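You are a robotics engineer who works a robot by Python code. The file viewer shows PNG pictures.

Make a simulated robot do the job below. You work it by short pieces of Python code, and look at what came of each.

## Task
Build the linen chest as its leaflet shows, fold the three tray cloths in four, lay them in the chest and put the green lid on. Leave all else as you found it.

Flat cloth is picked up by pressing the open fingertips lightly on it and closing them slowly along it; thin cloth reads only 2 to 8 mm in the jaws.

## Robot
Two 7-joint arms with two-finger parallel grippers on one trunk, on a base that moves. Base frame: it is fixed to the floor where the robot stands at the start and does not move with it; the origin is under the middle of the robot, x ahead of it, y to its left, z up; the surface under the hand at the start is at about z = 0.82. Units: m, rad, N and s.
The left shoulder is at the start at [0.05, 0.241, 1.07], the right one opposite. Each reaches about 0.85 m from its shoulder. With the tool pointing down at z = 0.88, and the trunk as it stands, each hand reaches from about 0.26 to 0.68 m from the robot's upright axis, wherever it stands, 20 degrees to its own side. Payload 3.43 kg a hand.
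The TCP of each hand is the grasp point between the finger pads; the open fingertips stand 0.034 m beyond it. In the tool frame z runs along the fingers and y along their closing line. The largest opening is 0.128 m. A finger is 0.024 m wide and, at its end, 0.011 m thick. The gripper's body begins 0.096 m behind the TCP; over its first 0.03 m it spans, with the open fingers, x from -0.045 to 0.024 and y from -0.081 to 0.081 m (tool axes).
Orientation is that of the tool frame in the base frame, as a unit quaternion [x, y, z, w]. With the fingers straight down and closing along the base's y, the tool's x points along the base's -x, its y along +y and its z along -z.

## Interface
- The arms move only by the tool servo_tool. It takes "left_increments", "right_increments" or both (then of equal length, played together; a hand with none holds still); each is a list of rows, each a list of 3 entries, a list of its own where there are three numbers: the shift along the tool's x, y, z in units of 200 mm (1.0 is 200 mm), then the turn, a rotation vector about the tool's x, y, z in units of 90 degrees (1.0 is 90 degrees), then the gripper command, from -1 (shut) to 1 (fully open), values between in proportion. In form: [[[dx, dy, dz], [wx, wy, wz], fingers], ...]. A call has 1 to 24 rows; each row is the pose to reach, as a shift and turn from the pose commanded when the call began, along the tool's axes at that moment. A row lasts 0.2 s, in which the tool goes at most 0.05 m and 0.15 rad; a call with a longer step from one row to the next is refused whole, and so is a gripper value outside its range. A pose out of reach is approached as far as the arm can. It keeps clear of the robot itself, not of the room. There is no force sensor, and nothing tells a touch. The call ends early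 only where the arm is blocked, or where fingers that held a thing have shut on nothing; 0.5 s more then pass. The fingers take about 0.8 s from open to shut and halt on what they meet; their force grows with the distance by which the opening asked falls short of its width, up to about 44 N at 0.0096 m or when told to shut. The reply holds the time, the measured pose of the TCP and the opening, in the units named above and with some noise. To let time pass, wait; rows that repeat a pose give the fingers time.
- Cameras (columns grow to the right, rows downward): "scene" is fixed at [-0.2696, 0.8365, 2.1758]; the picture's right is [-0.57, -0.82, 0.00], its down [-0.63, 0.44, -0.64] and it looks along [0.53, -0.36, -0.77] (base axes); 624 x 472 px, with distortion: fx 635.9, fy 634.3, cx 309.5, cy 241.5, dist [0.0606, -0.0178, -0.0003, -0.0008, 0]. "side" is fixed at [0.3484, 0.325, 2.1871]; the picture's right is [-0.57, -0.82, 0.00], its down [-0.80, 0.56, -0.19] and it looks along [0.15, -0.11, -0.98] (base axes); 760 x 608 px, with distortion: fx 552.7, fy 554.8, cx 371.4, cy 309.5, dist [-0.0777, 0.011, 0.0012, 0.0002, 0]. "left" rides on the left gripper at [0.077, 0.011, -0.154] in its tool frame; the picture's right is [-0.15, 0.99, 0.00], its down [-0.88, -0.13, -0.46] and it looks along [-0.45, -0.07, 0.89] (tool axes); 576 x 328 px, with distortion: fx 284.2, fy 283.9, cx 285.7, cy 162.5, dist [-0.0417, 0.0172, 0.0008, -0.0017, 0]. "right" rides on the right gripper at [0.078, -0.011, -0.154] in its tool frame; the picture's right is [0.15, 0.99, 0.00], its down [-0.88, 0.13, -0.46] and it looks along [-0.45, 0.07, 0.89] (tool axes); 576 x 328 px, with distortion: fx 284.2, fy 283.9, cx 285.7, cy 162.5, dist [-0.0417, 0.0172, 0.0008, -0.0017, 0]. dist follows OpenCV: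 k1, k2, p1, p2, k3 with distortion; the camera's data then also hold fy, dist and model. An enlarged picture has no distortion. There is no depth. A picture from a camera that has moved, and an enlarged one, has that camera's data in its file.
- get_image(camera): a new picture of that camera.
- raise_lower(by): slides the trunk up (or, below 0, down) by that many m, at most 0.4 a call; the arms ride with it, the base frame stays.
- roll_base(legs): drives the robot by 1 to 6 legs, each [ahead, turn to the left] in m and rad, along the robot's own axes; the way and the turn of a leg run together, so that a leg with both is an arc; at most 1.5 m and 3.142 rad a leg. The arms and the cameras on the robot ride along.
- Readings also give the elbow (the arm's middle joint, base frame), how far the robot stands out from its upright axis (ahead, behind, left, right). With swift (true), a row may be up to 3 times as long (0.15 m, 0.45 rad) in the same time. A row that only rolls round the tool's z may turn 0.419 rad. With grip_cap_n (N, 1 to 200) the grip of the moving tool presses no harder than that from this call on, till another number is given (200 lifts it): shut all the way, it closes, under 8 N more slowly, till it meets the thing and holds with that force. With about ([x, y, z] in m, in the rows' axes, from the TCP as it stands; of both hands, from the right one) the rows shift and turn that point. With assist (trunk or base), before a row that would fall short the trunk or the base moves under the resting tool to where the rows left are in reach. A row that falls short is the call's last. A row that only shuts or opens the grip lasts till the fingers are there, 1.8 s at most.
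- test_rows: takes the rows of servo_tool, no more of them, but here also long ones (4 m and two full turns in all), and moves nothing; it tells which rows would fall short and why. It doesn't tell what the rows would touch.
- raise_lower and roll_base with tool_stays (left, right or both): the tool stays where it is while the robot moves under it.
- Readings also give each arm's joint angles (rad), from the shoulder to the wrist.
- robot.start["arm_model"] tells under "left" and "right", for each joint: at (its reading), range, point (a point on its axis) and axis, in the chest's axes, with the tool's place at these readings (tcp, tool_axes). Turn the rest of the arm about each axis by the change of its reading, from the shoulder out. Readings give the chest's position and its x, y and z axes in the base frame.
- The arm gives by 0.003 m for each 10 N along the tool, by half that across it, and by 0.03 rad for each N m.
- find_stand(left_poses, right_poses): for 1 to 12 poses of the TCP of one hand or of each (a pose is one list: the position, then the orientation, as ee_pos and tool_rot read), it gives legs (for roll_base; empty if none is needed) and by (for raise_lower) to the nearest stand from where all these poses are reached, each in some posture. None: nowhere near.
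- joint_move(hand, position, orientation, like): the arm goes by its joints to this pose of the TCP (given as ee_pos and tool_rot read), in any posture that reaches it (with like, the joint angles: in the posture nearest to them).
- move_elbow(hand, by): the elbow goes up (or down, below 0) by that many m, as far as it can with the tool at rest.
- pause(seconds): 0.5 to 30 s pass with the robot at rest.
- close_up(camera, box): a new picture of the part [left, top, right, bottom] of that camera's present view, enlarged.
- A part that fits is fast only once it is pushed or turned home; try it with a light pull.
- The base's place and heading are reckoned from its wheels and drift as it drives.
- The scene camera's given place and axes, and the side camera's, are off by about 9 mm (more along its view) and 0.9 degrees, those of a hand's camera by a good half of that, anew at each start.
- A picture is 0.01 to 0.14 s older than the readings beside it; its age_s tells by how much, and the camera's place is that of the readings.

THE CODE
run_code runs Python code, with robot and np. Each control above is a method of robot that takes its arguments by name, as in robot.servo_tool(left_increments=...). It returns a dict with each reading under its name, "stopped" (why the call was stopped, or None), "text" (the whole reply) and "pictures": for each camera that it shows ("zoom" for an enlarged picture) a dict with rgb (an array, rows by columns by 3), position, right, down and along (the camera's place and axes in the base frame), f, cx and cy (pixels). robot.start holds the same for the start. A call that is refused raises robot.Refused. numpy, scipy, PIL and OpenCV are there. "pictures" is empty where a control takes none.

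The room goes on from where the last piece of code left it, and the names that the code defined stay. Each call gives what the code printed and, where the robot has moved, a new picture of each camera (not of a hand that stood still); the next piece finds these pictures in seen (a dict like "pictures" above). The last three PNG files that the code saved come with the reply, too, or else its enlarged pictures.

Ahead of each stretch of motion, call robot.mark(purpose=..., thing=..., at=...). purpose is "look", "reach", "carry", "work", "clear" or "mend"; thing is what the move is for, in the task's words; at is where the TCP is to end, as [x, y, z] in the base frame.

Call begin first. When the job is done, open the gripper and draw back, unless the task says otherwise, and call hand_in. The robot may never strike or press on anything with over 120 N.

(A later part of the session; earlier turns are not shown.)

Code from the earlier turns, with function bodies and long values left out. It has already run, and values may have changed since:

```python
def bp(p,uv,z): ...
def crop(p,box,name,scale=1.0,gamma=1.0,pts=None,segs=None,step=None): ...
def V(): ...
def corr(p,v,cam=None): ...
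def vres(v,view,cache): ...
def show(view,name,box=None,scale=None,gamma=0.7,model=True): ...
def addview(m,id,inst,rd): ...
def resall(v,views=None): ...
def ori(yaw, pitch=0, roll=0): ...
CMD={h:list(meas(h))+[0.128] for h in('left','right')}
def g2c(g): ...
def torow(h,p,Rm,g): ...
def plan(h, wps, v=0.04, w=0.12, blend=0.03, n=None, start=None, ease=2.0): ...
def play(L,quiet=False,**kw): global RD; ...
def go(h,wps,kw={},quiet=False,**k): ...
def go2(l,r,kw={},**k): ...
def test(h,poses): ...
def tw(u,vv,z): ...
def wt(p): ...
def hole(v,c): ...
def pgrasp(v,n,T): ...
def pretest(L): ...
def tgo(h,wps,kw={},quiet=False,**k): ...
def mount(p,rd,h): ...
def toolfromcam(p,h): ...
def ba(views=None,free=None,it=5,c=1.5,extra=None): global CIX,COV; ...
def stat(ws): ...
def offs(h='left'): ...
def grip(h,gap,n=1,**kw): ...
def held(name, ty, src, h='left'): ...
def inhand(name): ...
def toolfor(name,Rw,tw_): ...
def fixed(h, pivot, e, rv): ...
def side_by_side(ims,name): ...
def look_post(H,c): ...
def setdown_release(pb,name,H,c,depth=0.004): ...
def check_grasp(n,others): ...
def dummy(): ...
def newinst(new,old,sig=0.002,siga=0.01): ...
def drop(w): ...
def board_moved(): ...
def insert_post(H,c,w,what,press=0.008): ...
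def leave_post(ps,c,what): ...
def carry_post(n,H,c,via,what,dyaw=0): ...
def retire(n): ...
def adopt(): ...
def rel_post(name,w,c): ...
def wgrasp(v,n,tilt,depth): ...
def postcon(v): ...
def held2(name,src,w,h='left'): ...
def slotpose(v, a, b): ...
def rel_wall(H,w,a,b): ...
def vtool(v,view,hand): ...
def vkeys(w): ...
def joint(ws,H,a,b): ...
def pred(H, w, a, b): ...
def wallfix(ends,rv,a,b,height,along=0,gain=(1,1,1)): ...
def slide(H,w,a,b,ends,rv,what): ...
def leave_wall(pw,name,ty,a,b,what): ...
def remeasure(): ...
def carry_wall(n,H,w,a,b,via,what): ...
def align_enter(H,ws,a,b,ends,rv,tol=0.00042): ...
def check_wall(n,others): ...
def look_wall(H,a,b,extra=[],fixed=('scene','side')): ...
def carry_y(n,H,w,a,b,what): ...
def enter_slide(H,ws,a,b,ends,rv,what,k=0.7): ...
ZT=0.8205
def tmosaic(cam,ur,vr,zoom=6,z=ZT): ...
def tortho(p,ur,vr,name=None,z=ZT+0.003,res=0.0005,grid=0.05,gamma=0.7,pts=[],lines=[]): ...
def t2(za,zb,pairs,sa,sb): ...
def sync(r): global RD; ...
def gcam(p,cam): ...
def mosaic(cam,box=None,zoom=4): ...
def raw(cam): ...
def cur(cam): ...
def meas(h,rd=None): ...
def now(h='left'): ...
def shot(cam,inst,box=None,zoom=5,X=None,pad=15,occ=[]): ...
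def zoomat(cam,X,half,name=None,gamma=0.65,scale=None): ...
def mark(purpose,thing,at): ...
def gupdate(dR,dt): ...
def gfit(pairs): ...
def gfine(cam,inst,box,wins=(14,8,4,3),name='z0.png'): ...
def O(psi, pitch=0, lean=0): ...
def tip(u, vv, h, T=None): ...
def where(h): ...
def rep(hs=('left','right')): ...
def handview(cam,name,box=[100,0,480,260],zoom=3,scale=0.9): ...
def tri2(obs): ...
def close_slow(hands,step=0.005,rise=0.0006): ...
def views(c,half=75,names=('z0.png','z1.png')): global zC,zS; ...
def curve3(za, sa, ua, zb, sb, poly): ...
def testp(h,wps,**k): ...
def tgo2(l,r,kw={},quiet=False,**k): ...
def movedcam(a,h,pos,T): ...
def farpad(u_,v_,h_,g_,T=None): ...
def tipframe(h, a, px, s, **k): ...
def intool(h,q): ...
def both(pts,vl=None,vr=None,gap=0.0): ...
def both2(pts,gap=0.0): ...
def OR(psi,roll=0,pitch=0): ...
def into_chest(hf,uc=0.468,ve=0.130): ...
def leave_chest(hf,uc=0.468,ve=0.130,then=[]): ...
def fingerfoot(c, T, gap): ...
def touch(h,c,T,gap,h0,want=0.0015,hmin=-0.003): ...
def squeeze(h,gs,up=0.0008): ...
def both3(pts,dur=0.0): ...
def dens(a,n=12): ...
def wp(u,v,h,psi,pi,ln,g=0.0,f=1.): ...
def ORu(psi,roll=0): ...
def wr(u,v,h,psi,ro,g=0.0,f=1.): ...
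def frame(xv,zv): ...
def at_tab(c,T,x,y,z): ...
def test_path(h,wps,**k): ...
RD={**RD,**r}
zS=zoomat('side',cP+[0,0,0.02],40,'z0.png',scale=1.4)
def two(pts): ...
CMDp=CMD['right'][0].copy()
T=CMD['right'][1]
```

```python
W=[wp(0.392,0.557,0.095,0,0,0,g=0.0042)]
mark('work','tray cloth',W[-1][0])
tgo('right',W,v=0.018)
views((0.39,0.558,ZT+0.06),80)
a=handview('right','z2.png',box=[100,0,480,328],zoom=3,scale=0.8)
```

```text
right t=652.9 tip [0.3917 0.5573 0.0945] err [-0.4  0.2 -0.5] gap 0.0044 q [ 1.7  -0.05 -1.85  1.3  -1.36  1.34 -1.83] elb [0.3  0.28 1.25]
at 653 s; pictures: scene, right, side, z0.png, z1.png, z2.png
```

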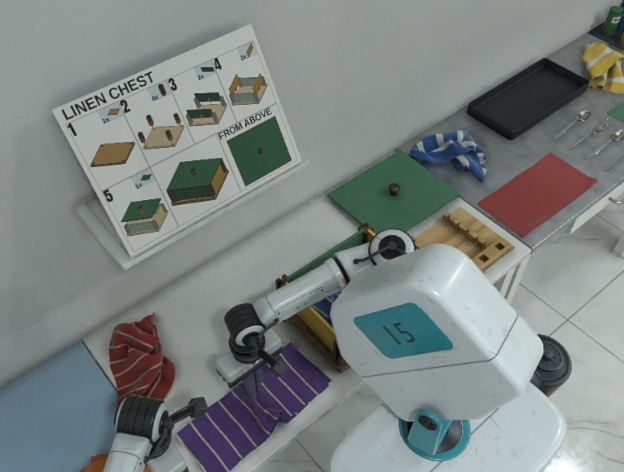

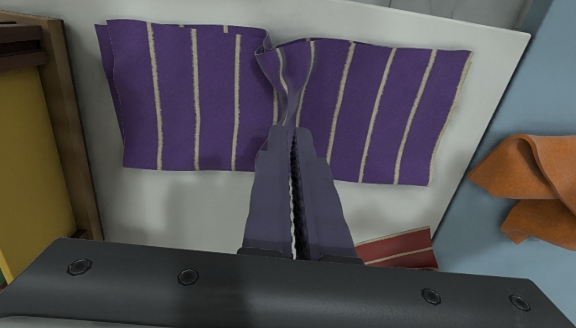

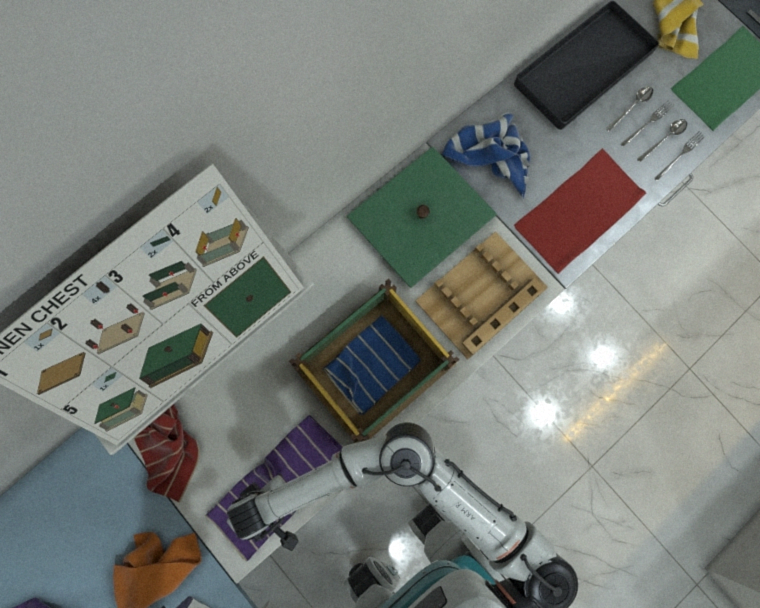

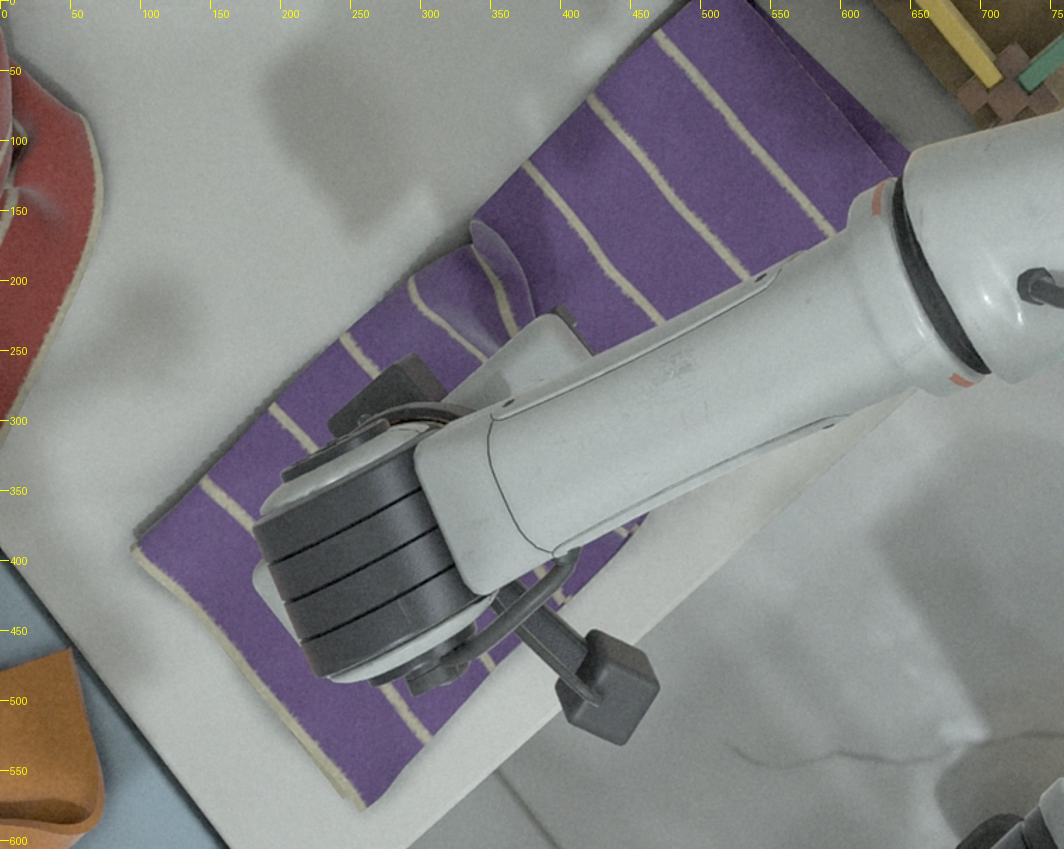

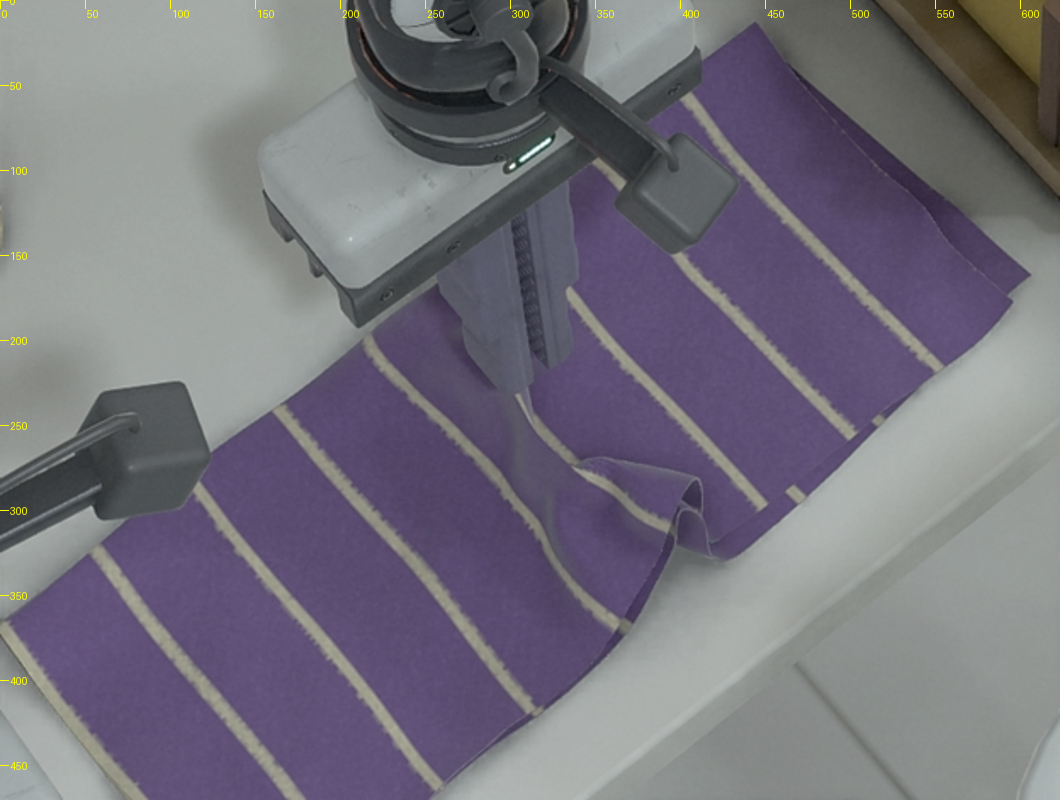

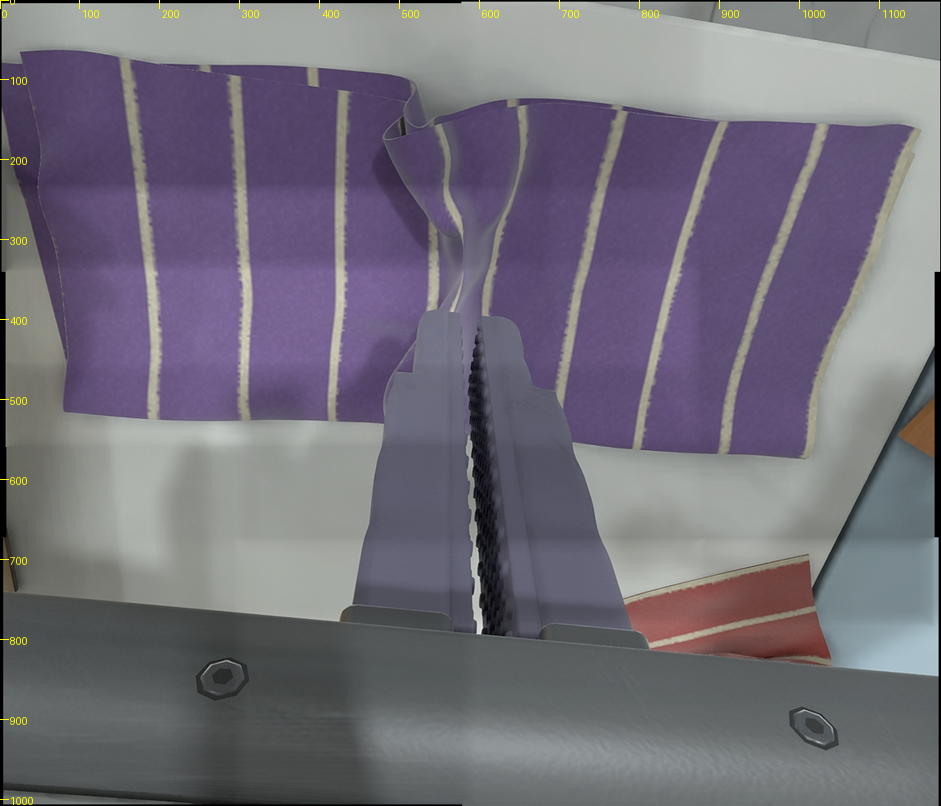

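```python
tortho(tmosaic('side',(0.27,0.62),(0.32,0.82)),(0.27,0.62),(0.32,0.82),'z0.png',z=ZT+0.002)
tortho(tmosaic('scene',(0.27,0.62),(0.32,0.82)),(0.27,0.62),(0.32,0.82),'z1.png',z=ZT+0.002)
zC=zoomat('scene',tw(0.38,0.558,ZT+0.05),45,'z2.png',scale=1.7)
```

```text
at 653 s; pictures: z0.png, z1.png, z2.png
```

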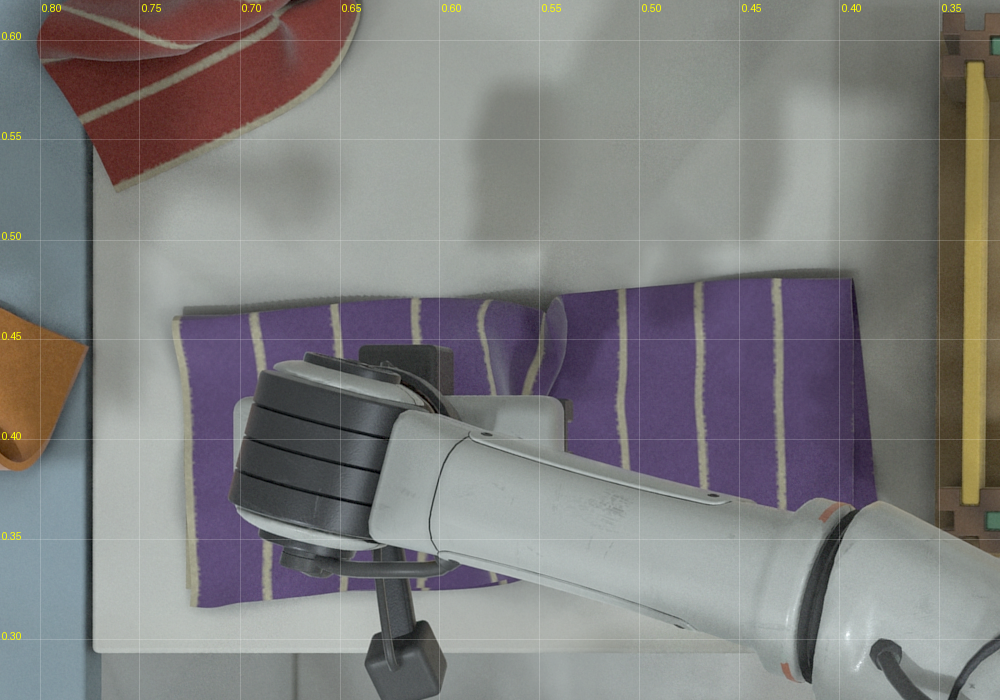

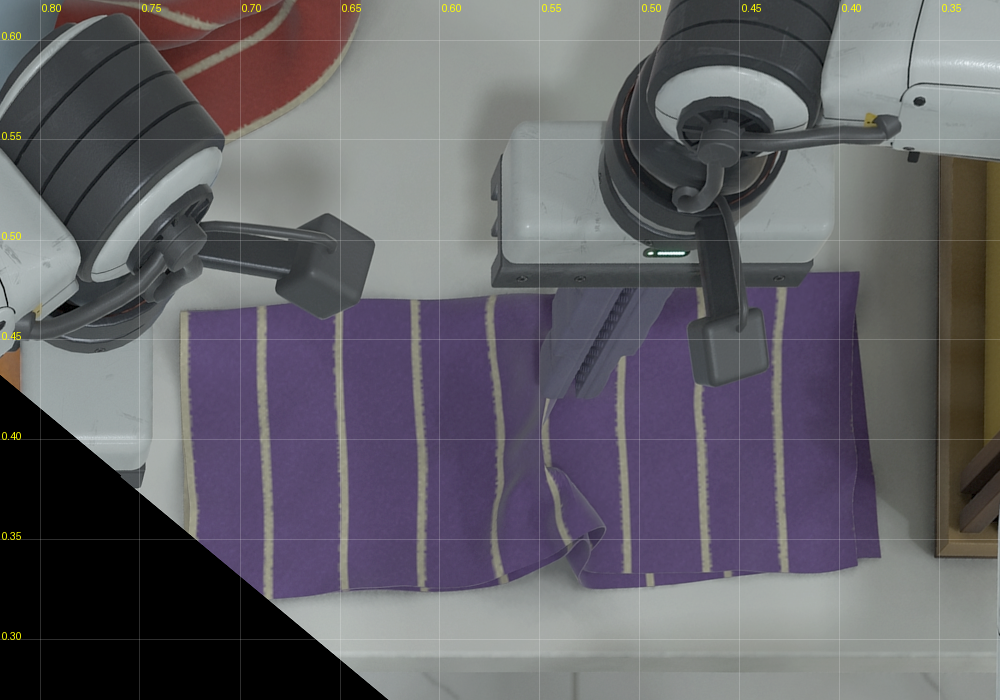

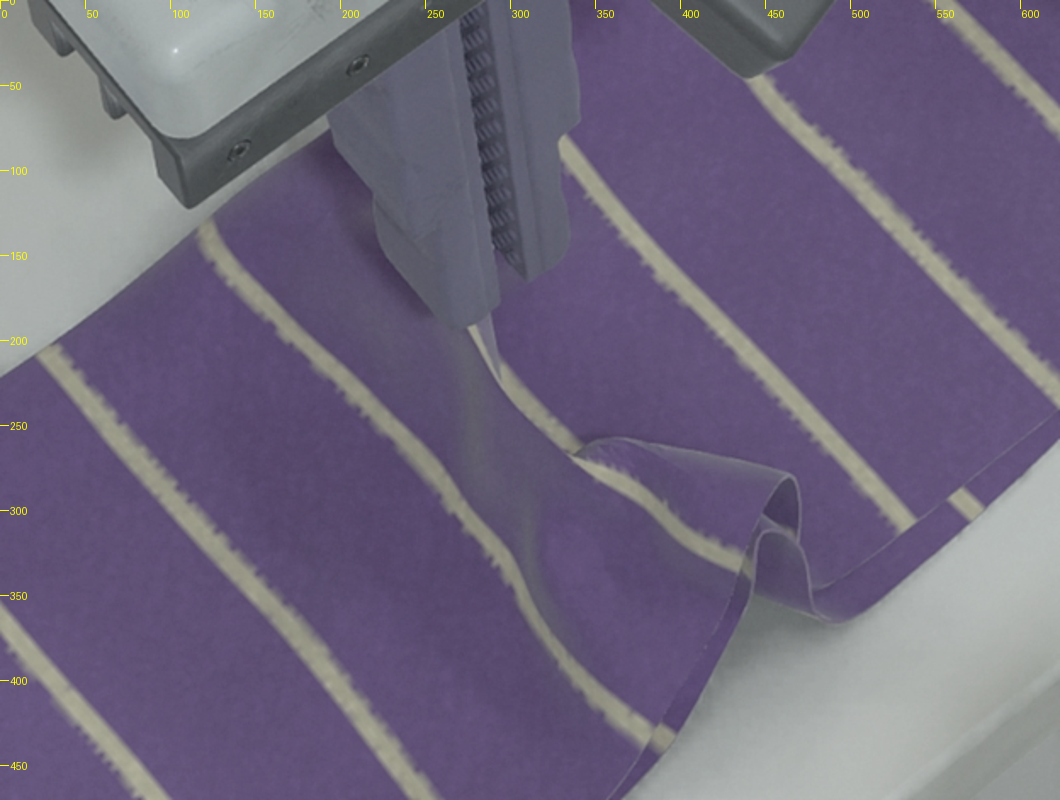

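```python
zR=zoomat('right',tw(0.385,0.556,ZT+0.02),60,'z0.png',scale=1.8)
zL=corr(gcam(robot.get_image(camera='left')['pictures']['left'],'left'),V())
crop(zL,[0,0,576,328],'z1.png',1.8,0.7)
```

```text
at 653 s; pictures: z0.png, z1.png
```

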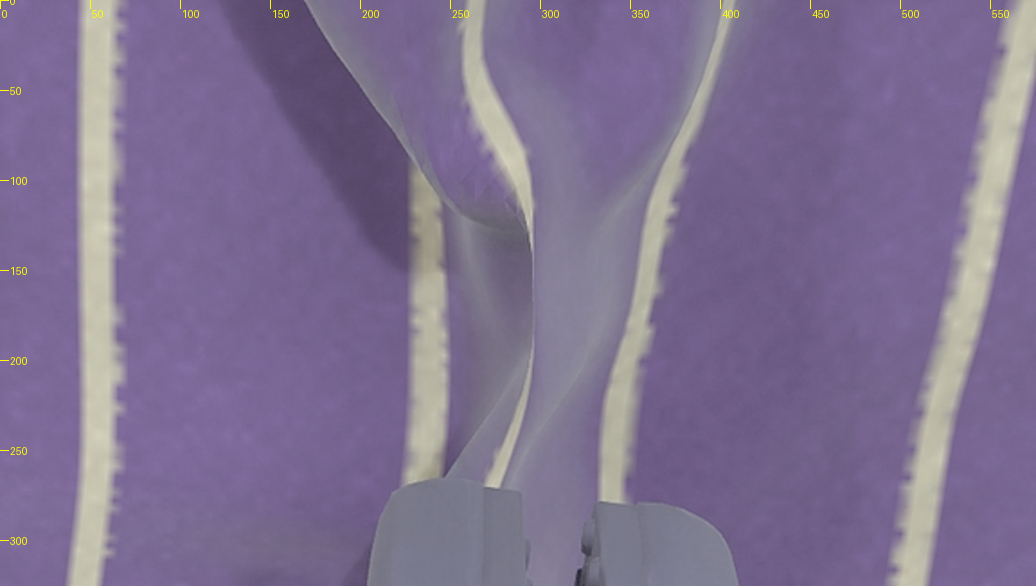

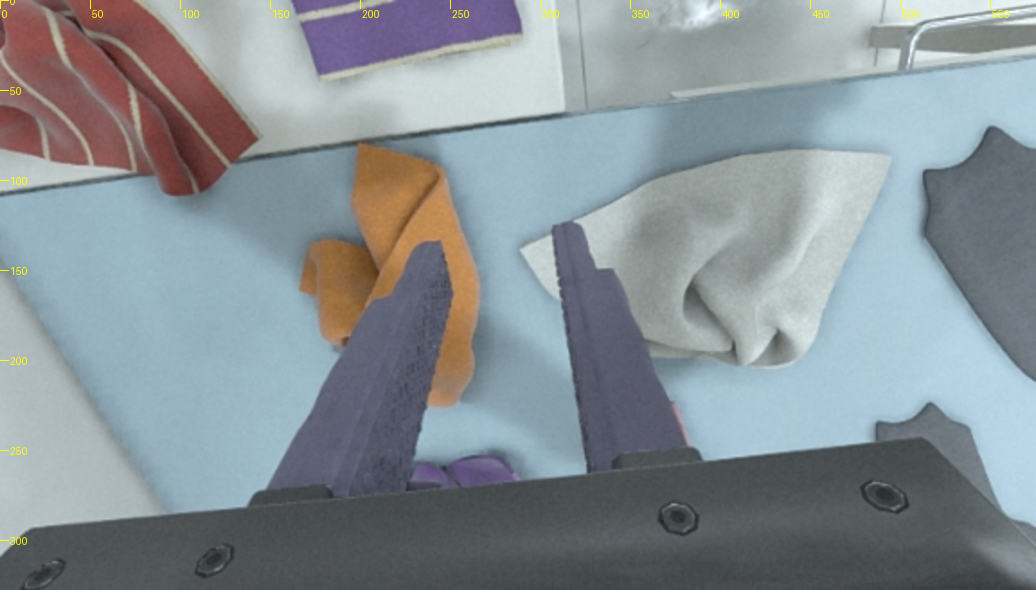

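```python
polyC=[(455,295),(472,328),(497,382),(540,425),(577,457),(620,476),(680,530),(745,565)]
for p_ in [(492,485),(515,425),(530,365),(532,260),(522,190),(485,110),(472,40)]:
    print(p_,curve3(zR,1.8,p_,zC,1.7,polyC))
for p_ in [(425,470),(432,300),(430,180),(613,490),(630,330),(675,170),(720,20)]:
    X=bp(zR,(np.array([p_])+.5)/1.8-.5,ZT+0.003)[0];print(p_,wt(X).round(4))
```

```text
(492, 485) (array([0.4011, 0.5553, 0.0361]), 0.0001, array([480.6207, 346.6207]))
(515, 425) (array([0.3944, 0.5568, 0.0354]), 0.0001, array([495.2759, 378.2759]))
(530, 365) (array([0.3868, 0.5572, 0.0384]), 0.0, array([516.2759, 401.2759]))
(532, 260) (array([0.3761, 0.5559, 0.0378]), 0.0, array([556.5862, 439.3448]))
(522, 190) (array([0.3696, 0.554 , 0.0366]), 0.0, array([585.8966, 460.931 ]))
(485, 110) (array([0.3635, 0.5495, 0.0317]), 0.0001, array([626.2069, 481.5862]))
(472, 40) (array([0.3577, 0.5474, 0.0271]), 0.0, array([655.1724, 507.6552]))
(425, 470) [0.4124 0.5489 0.8235]
(432, 300) [0.3916 0.5472 0.8235]
(430, 180) [0.3779 0.5452 0.8235]
(613, 490) [0.4118 0.5717 0.8235]
(630, 330) [0.392  0.5705 0.8235]
(675, 170) [0.373  0.5726 0.8235]
(720, 20) [0.3562 0.5747 0.8235]
at 653 s; pictures: none, as the robot has not moved
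```

```python
W=[wp(0.392,0.557,0.055,0,0,0,g=0.027),wp(0.392,0.5572,0.011,0,0,0,g=0.027,f=0.6)]
mark('mend','tray cloth',W[-1][0])
tgo('right',W,v=0.022)
zC=zoomat('scene',tw(0.38,0.558,ZT+0.02),45,'z1.png',scale=1.7)
zR=zoomat('right',tw(0.385,0.556,ZT+0.02),110,'z0.png',scale=1.8)
```

```text
right t=655.3 tip [0.3928 0.5574 0.0117] err [0.7 0.1 0.7] gap 0.0274 q [ 1.56 -0.09 -1.94  1.23 -1.46  1.22 -1.84] elb [0.3  0.29 1.2 ]
at 655 s; pictures: scene, right, side, z1.png, z0.png
```

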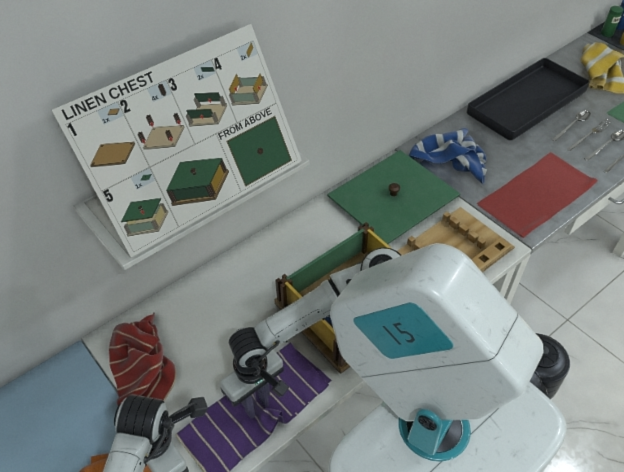

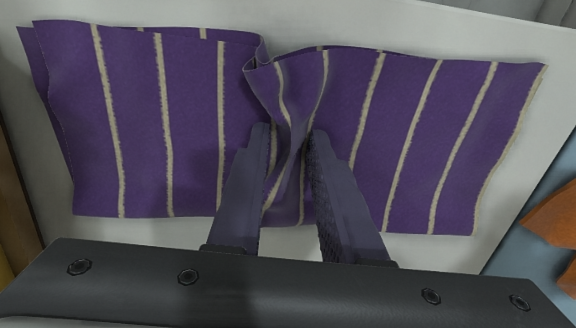

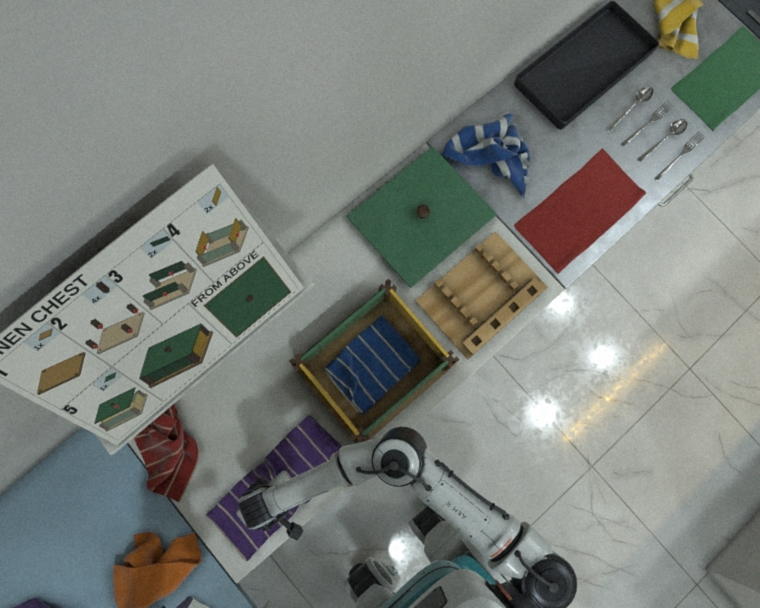

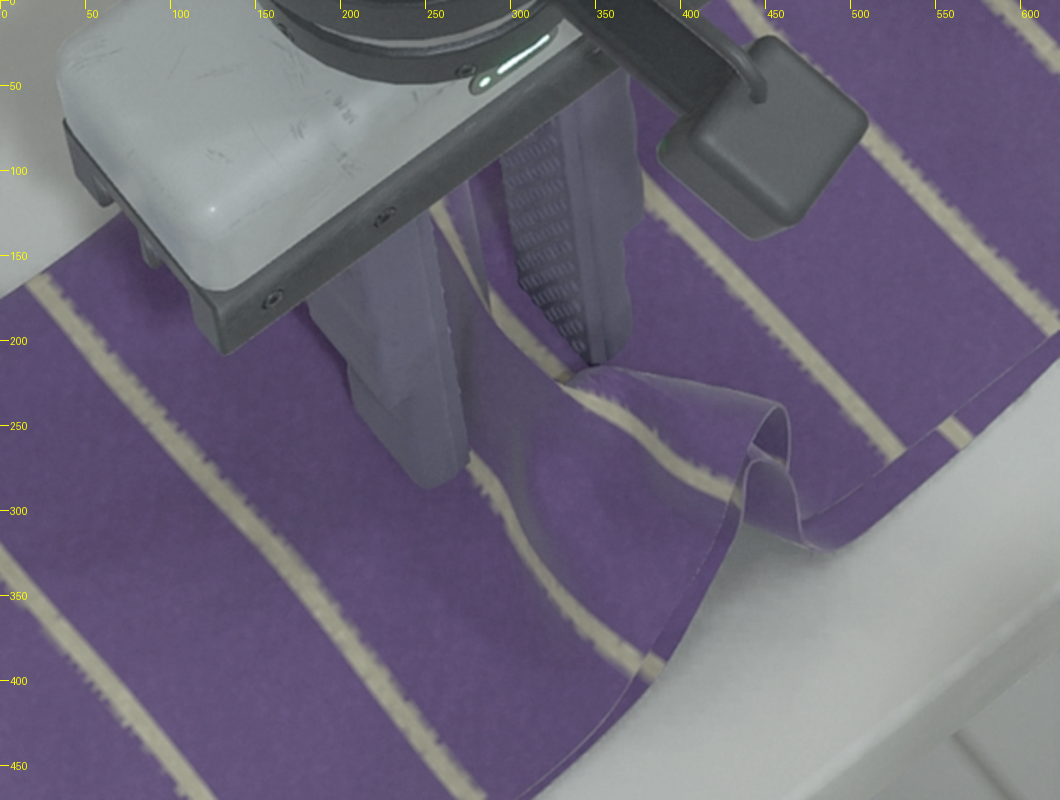

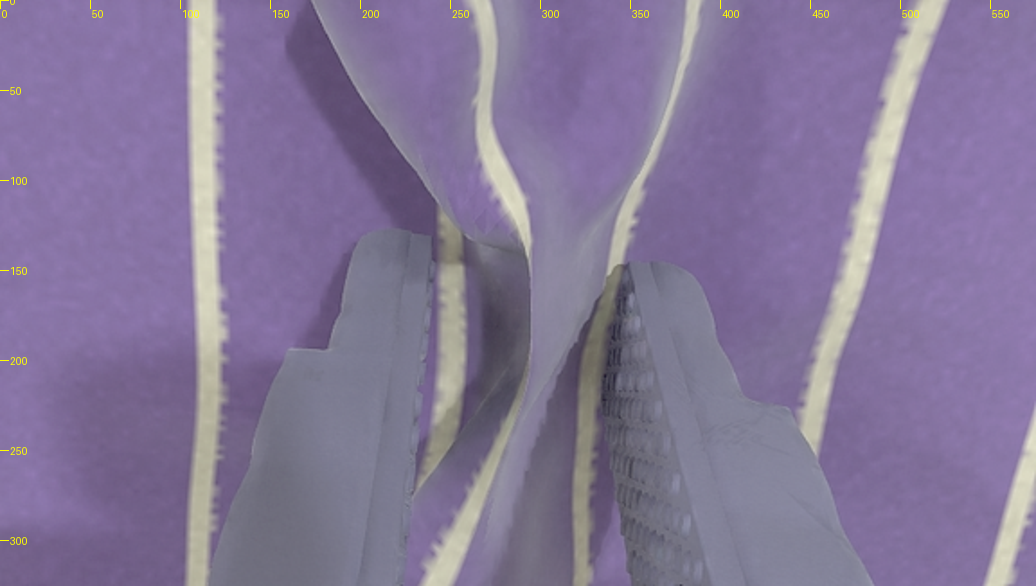

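```python
squeeze('right',[0.021,0.016,0.011,0.007,0.0035,0.0,0.0],up=0.0005)
W=[wp(0.393,0.557,0.075,0,0,0,g=0.0)]
mark('work','tray cloth',W[-1][0])
tgo('right',W,v=0.022)
views((0.39,0.558,ZT+0.04),70)
a=handview('right','z2.png',box=[100,0,480,328],zoom=3,scale=0.8)
```

```text
right t=667.7 tip [0.3927 0.5575 0.0121] err [0.6 0.2 0.6] gap 0.0026 q [ 1.56 -0.08 -1.94  1.23 -1.46  1.22 -1.84] elb [0.3  0.29 1.2 ]
right t=669.2 tip [0.3937 0.5576 0.0756] err [0.6 0.5 0.6] gap 0.0026 q [ 1.66 -0.05 -1.86  1.28 -1.4   1.32 -1.83] elb [0.3  0.28 1.24]
at 669 s; pictures: scene, right, side, z0.png, z1.png, z2.png
```

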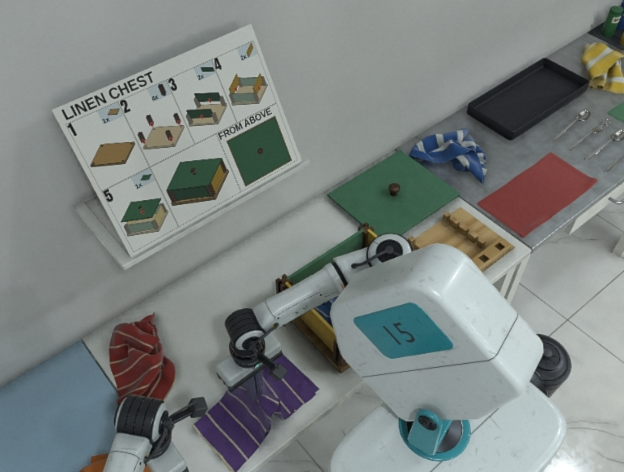

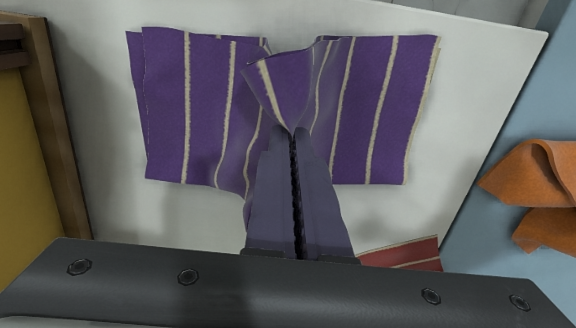

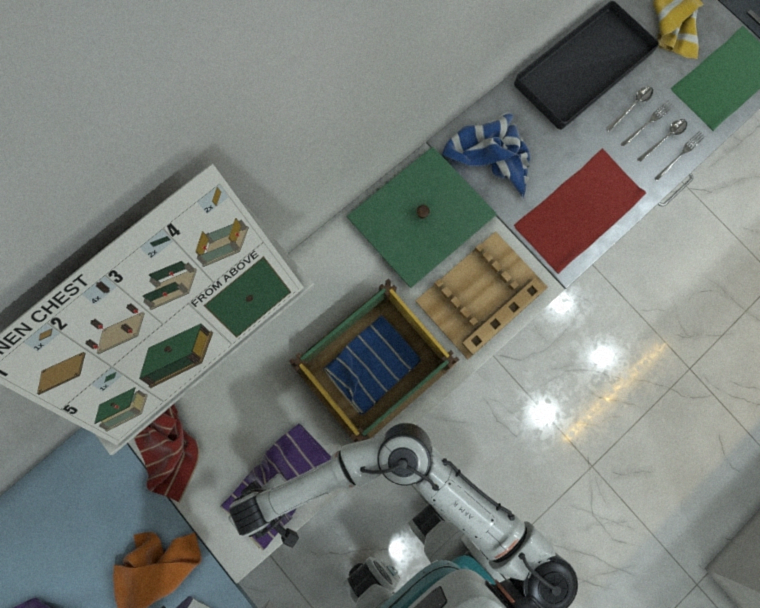

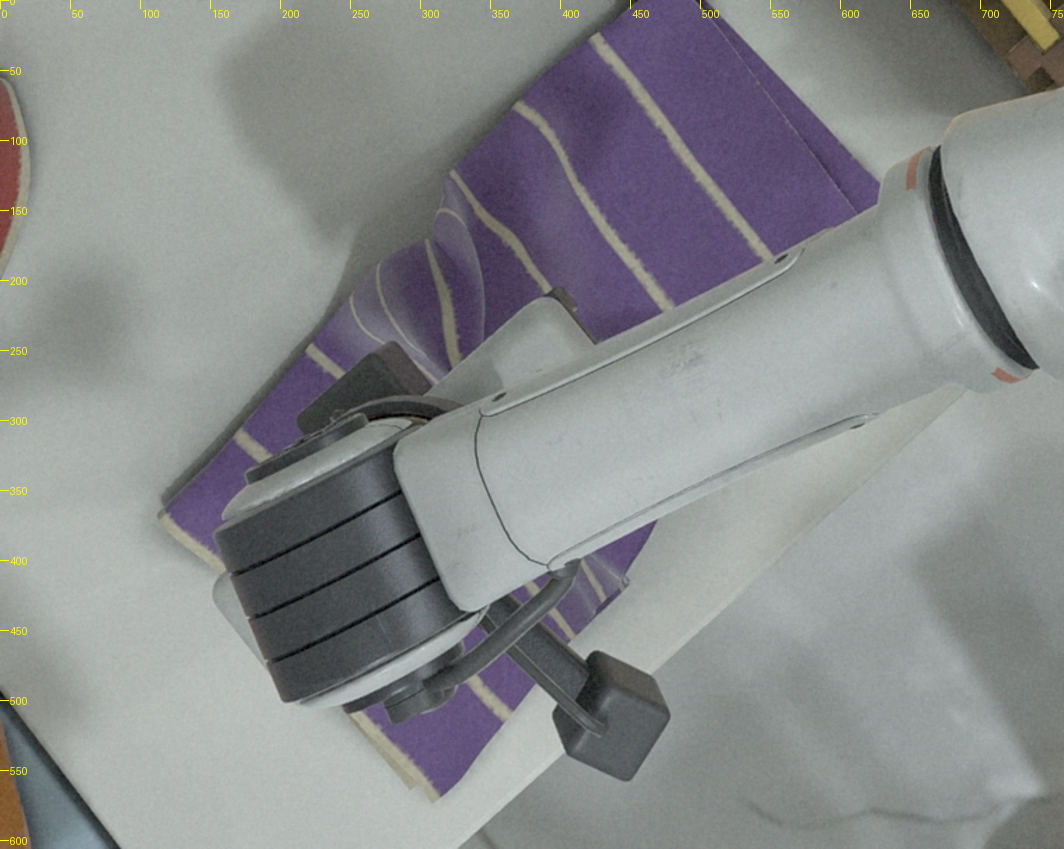

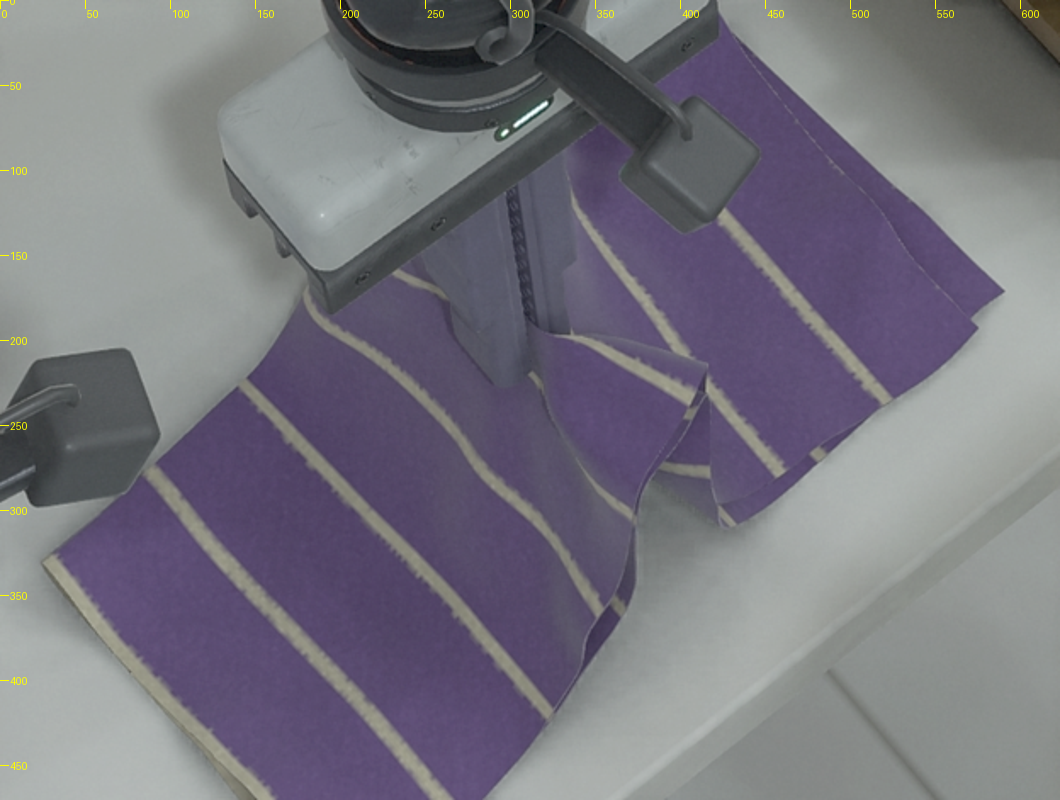

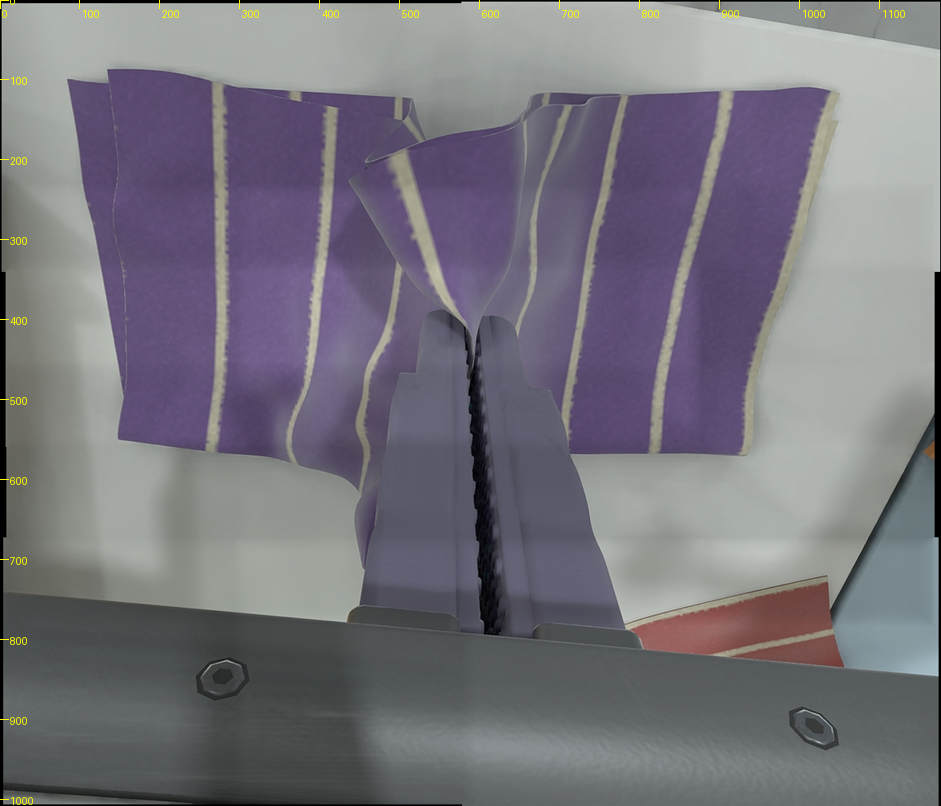

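```python
W=[wp(0.40,0.555,0.15,0,0,0),wp(0.425,0.535,0.205,0,0,0)]
mark('work','tray cloth',W[-1][0])
tgo('right',W,v=0.024)
r=robot.pause(seconds=1.0);RD={**RD,**r}
views((0.42,0.535,ZT+0.11),80)
a=handview('right','z2.png',box=[100,0,480,328],zoom=3,scale=0.8)
```

```text
right t=671.2 tip [0.4255 0.5352 0.2054] err [0.4 0.1 0.4] gap 0.0026 q [ 1.86 -0.   -1.72  1.18 -1.25  1.54 -1.98] elb [0.29 0.27 1.3 ]
at 672 s; pictures: scene, right, side, z0.png, z1.png, z2.png
```

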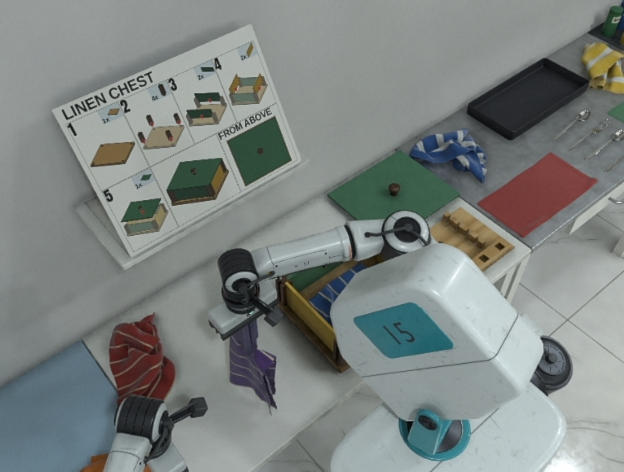

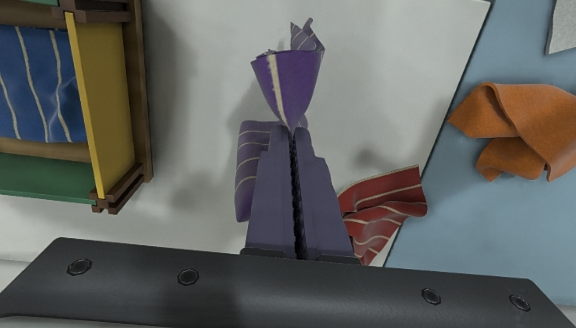

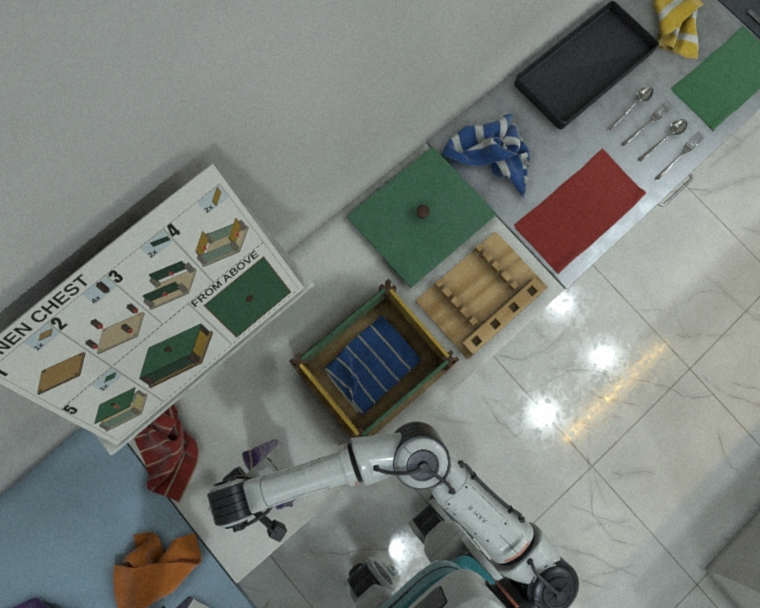

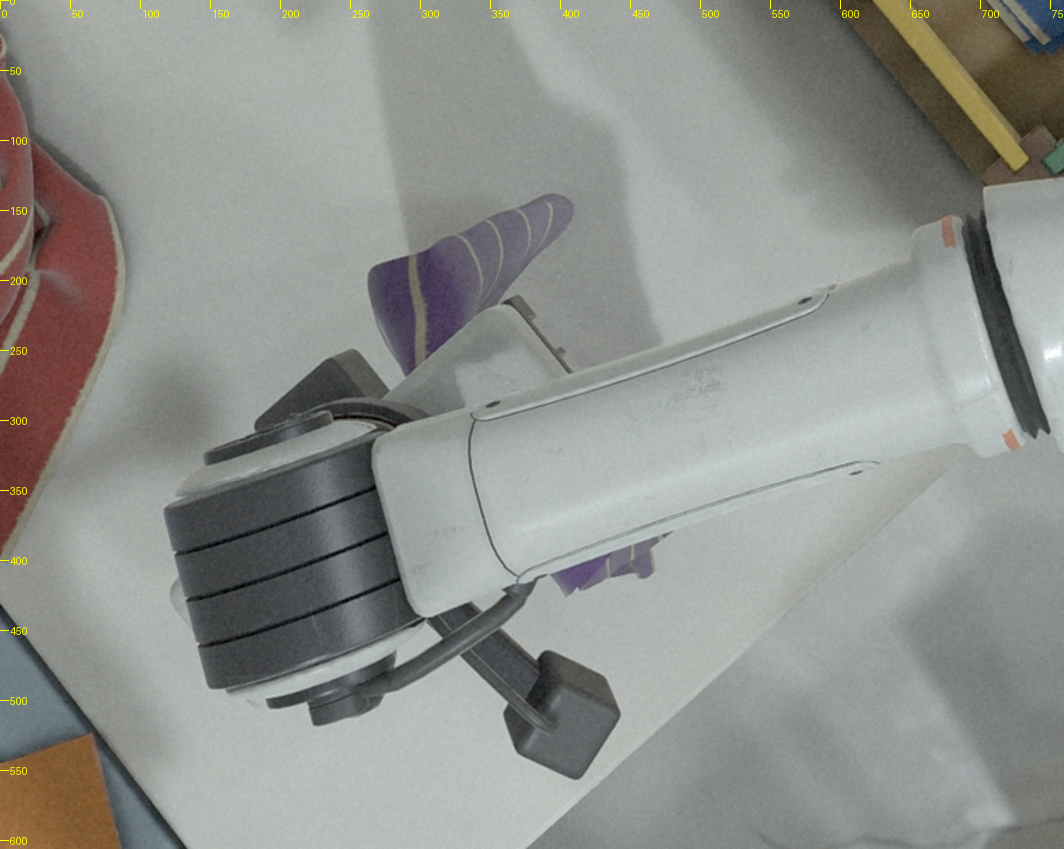

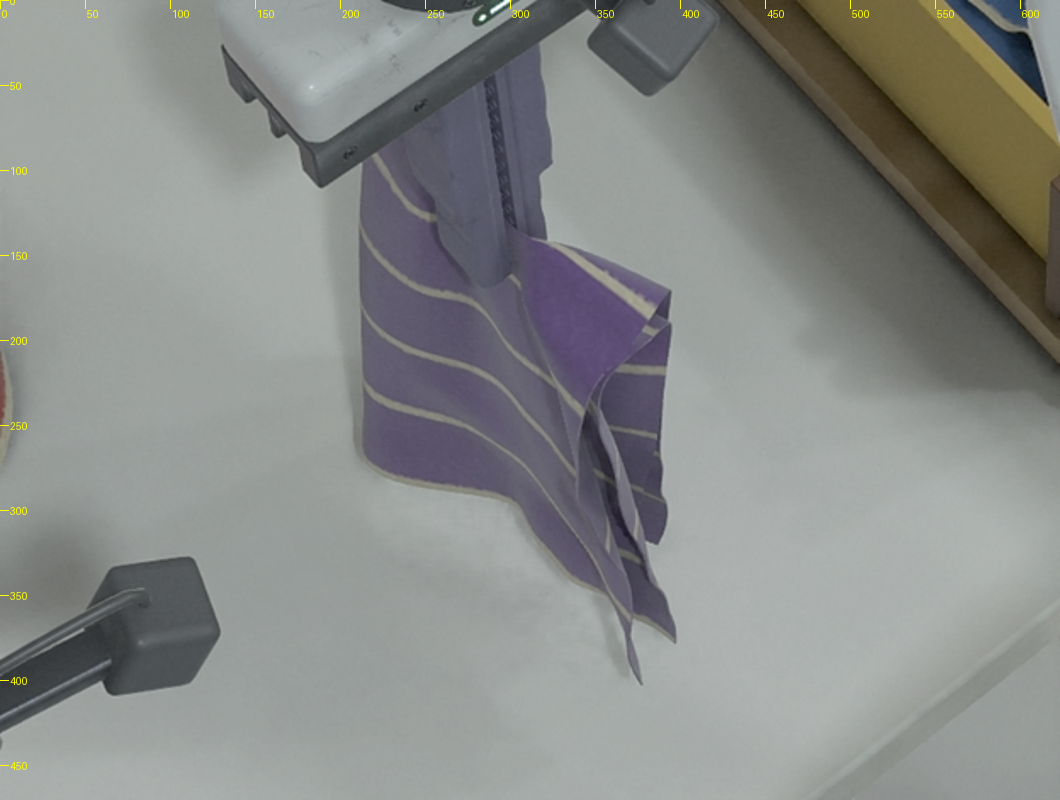

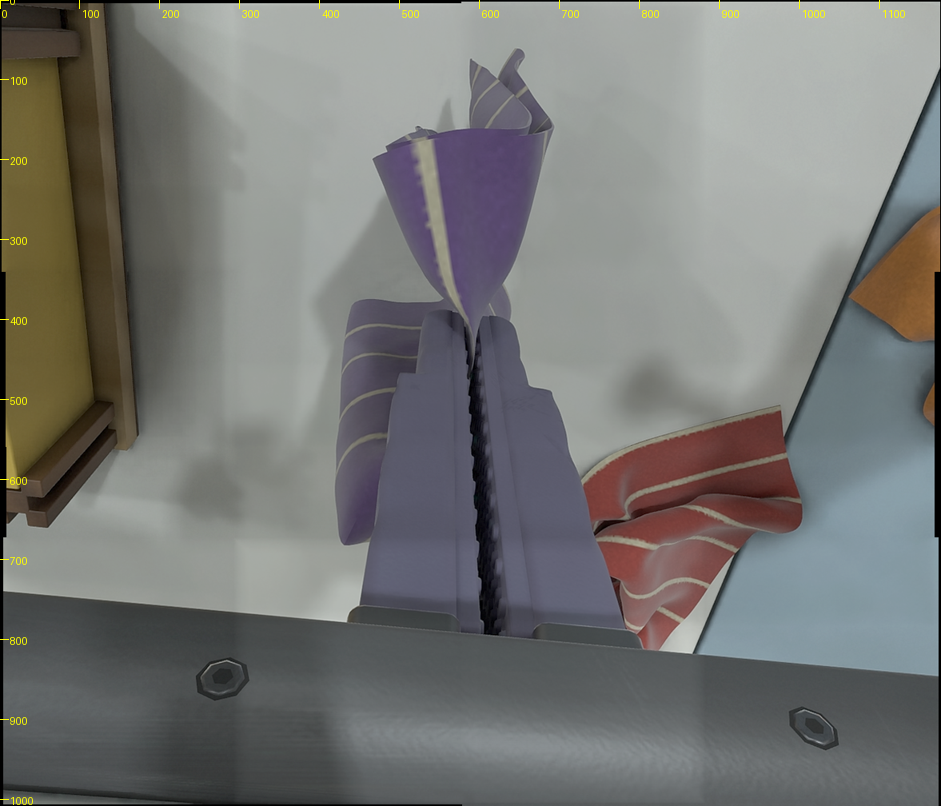

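```python
for nm,pa,pc in [('s1',(470,60),(676,642)),('s2',(517,50),(641,684)),('p',(418,128),(660,543)),('crest',(373,160),(670,291)),('crestin',(386,148),(670,322))]:
    print(nm,tri2([(a,pa,0.8),(zC,pc,1.7)]))
print('far low',tri2([(a,(345,305),0.8),(zS,(570,205),1.4)]))
print('far top',tri2([(a,(345,543),0.8),(zS,(410,255),1.4)]))
zR=zoomat('right',tw(0.365,0.53,ZT+0.1),50,'z0.png',scale=1.8)
zC=zoomat('scene',tw(0.37,0.53,ZT+0.09),40,'z1.png',scale=1.7)
```

```text
s1 (array([0.3524, 0.5316, 0.0369]), [0.0002, 0.0002])
s2 (array([0.3452, 0.5515, 0.0443]), [0.0004, 0.0004])
p (array([0.3859, 0.5117, 0.0318]), [0.0008, 0.0008])
crest (array([0.3749, 0.5054, 0.2097]), [0.0002, 0.0002])
crestin (array([0.3738, 0.5073, 0.1942]), [0.0002, 0.0002])
far low (array([0.4784, 0.4842, 0.0425]), [0.0019, 0.0019])
far top (array([0.4897, 0.5097, 0.2202]), [0.0033, 0.0033])
at 672 s; pictures: z0.png, z1.png
```

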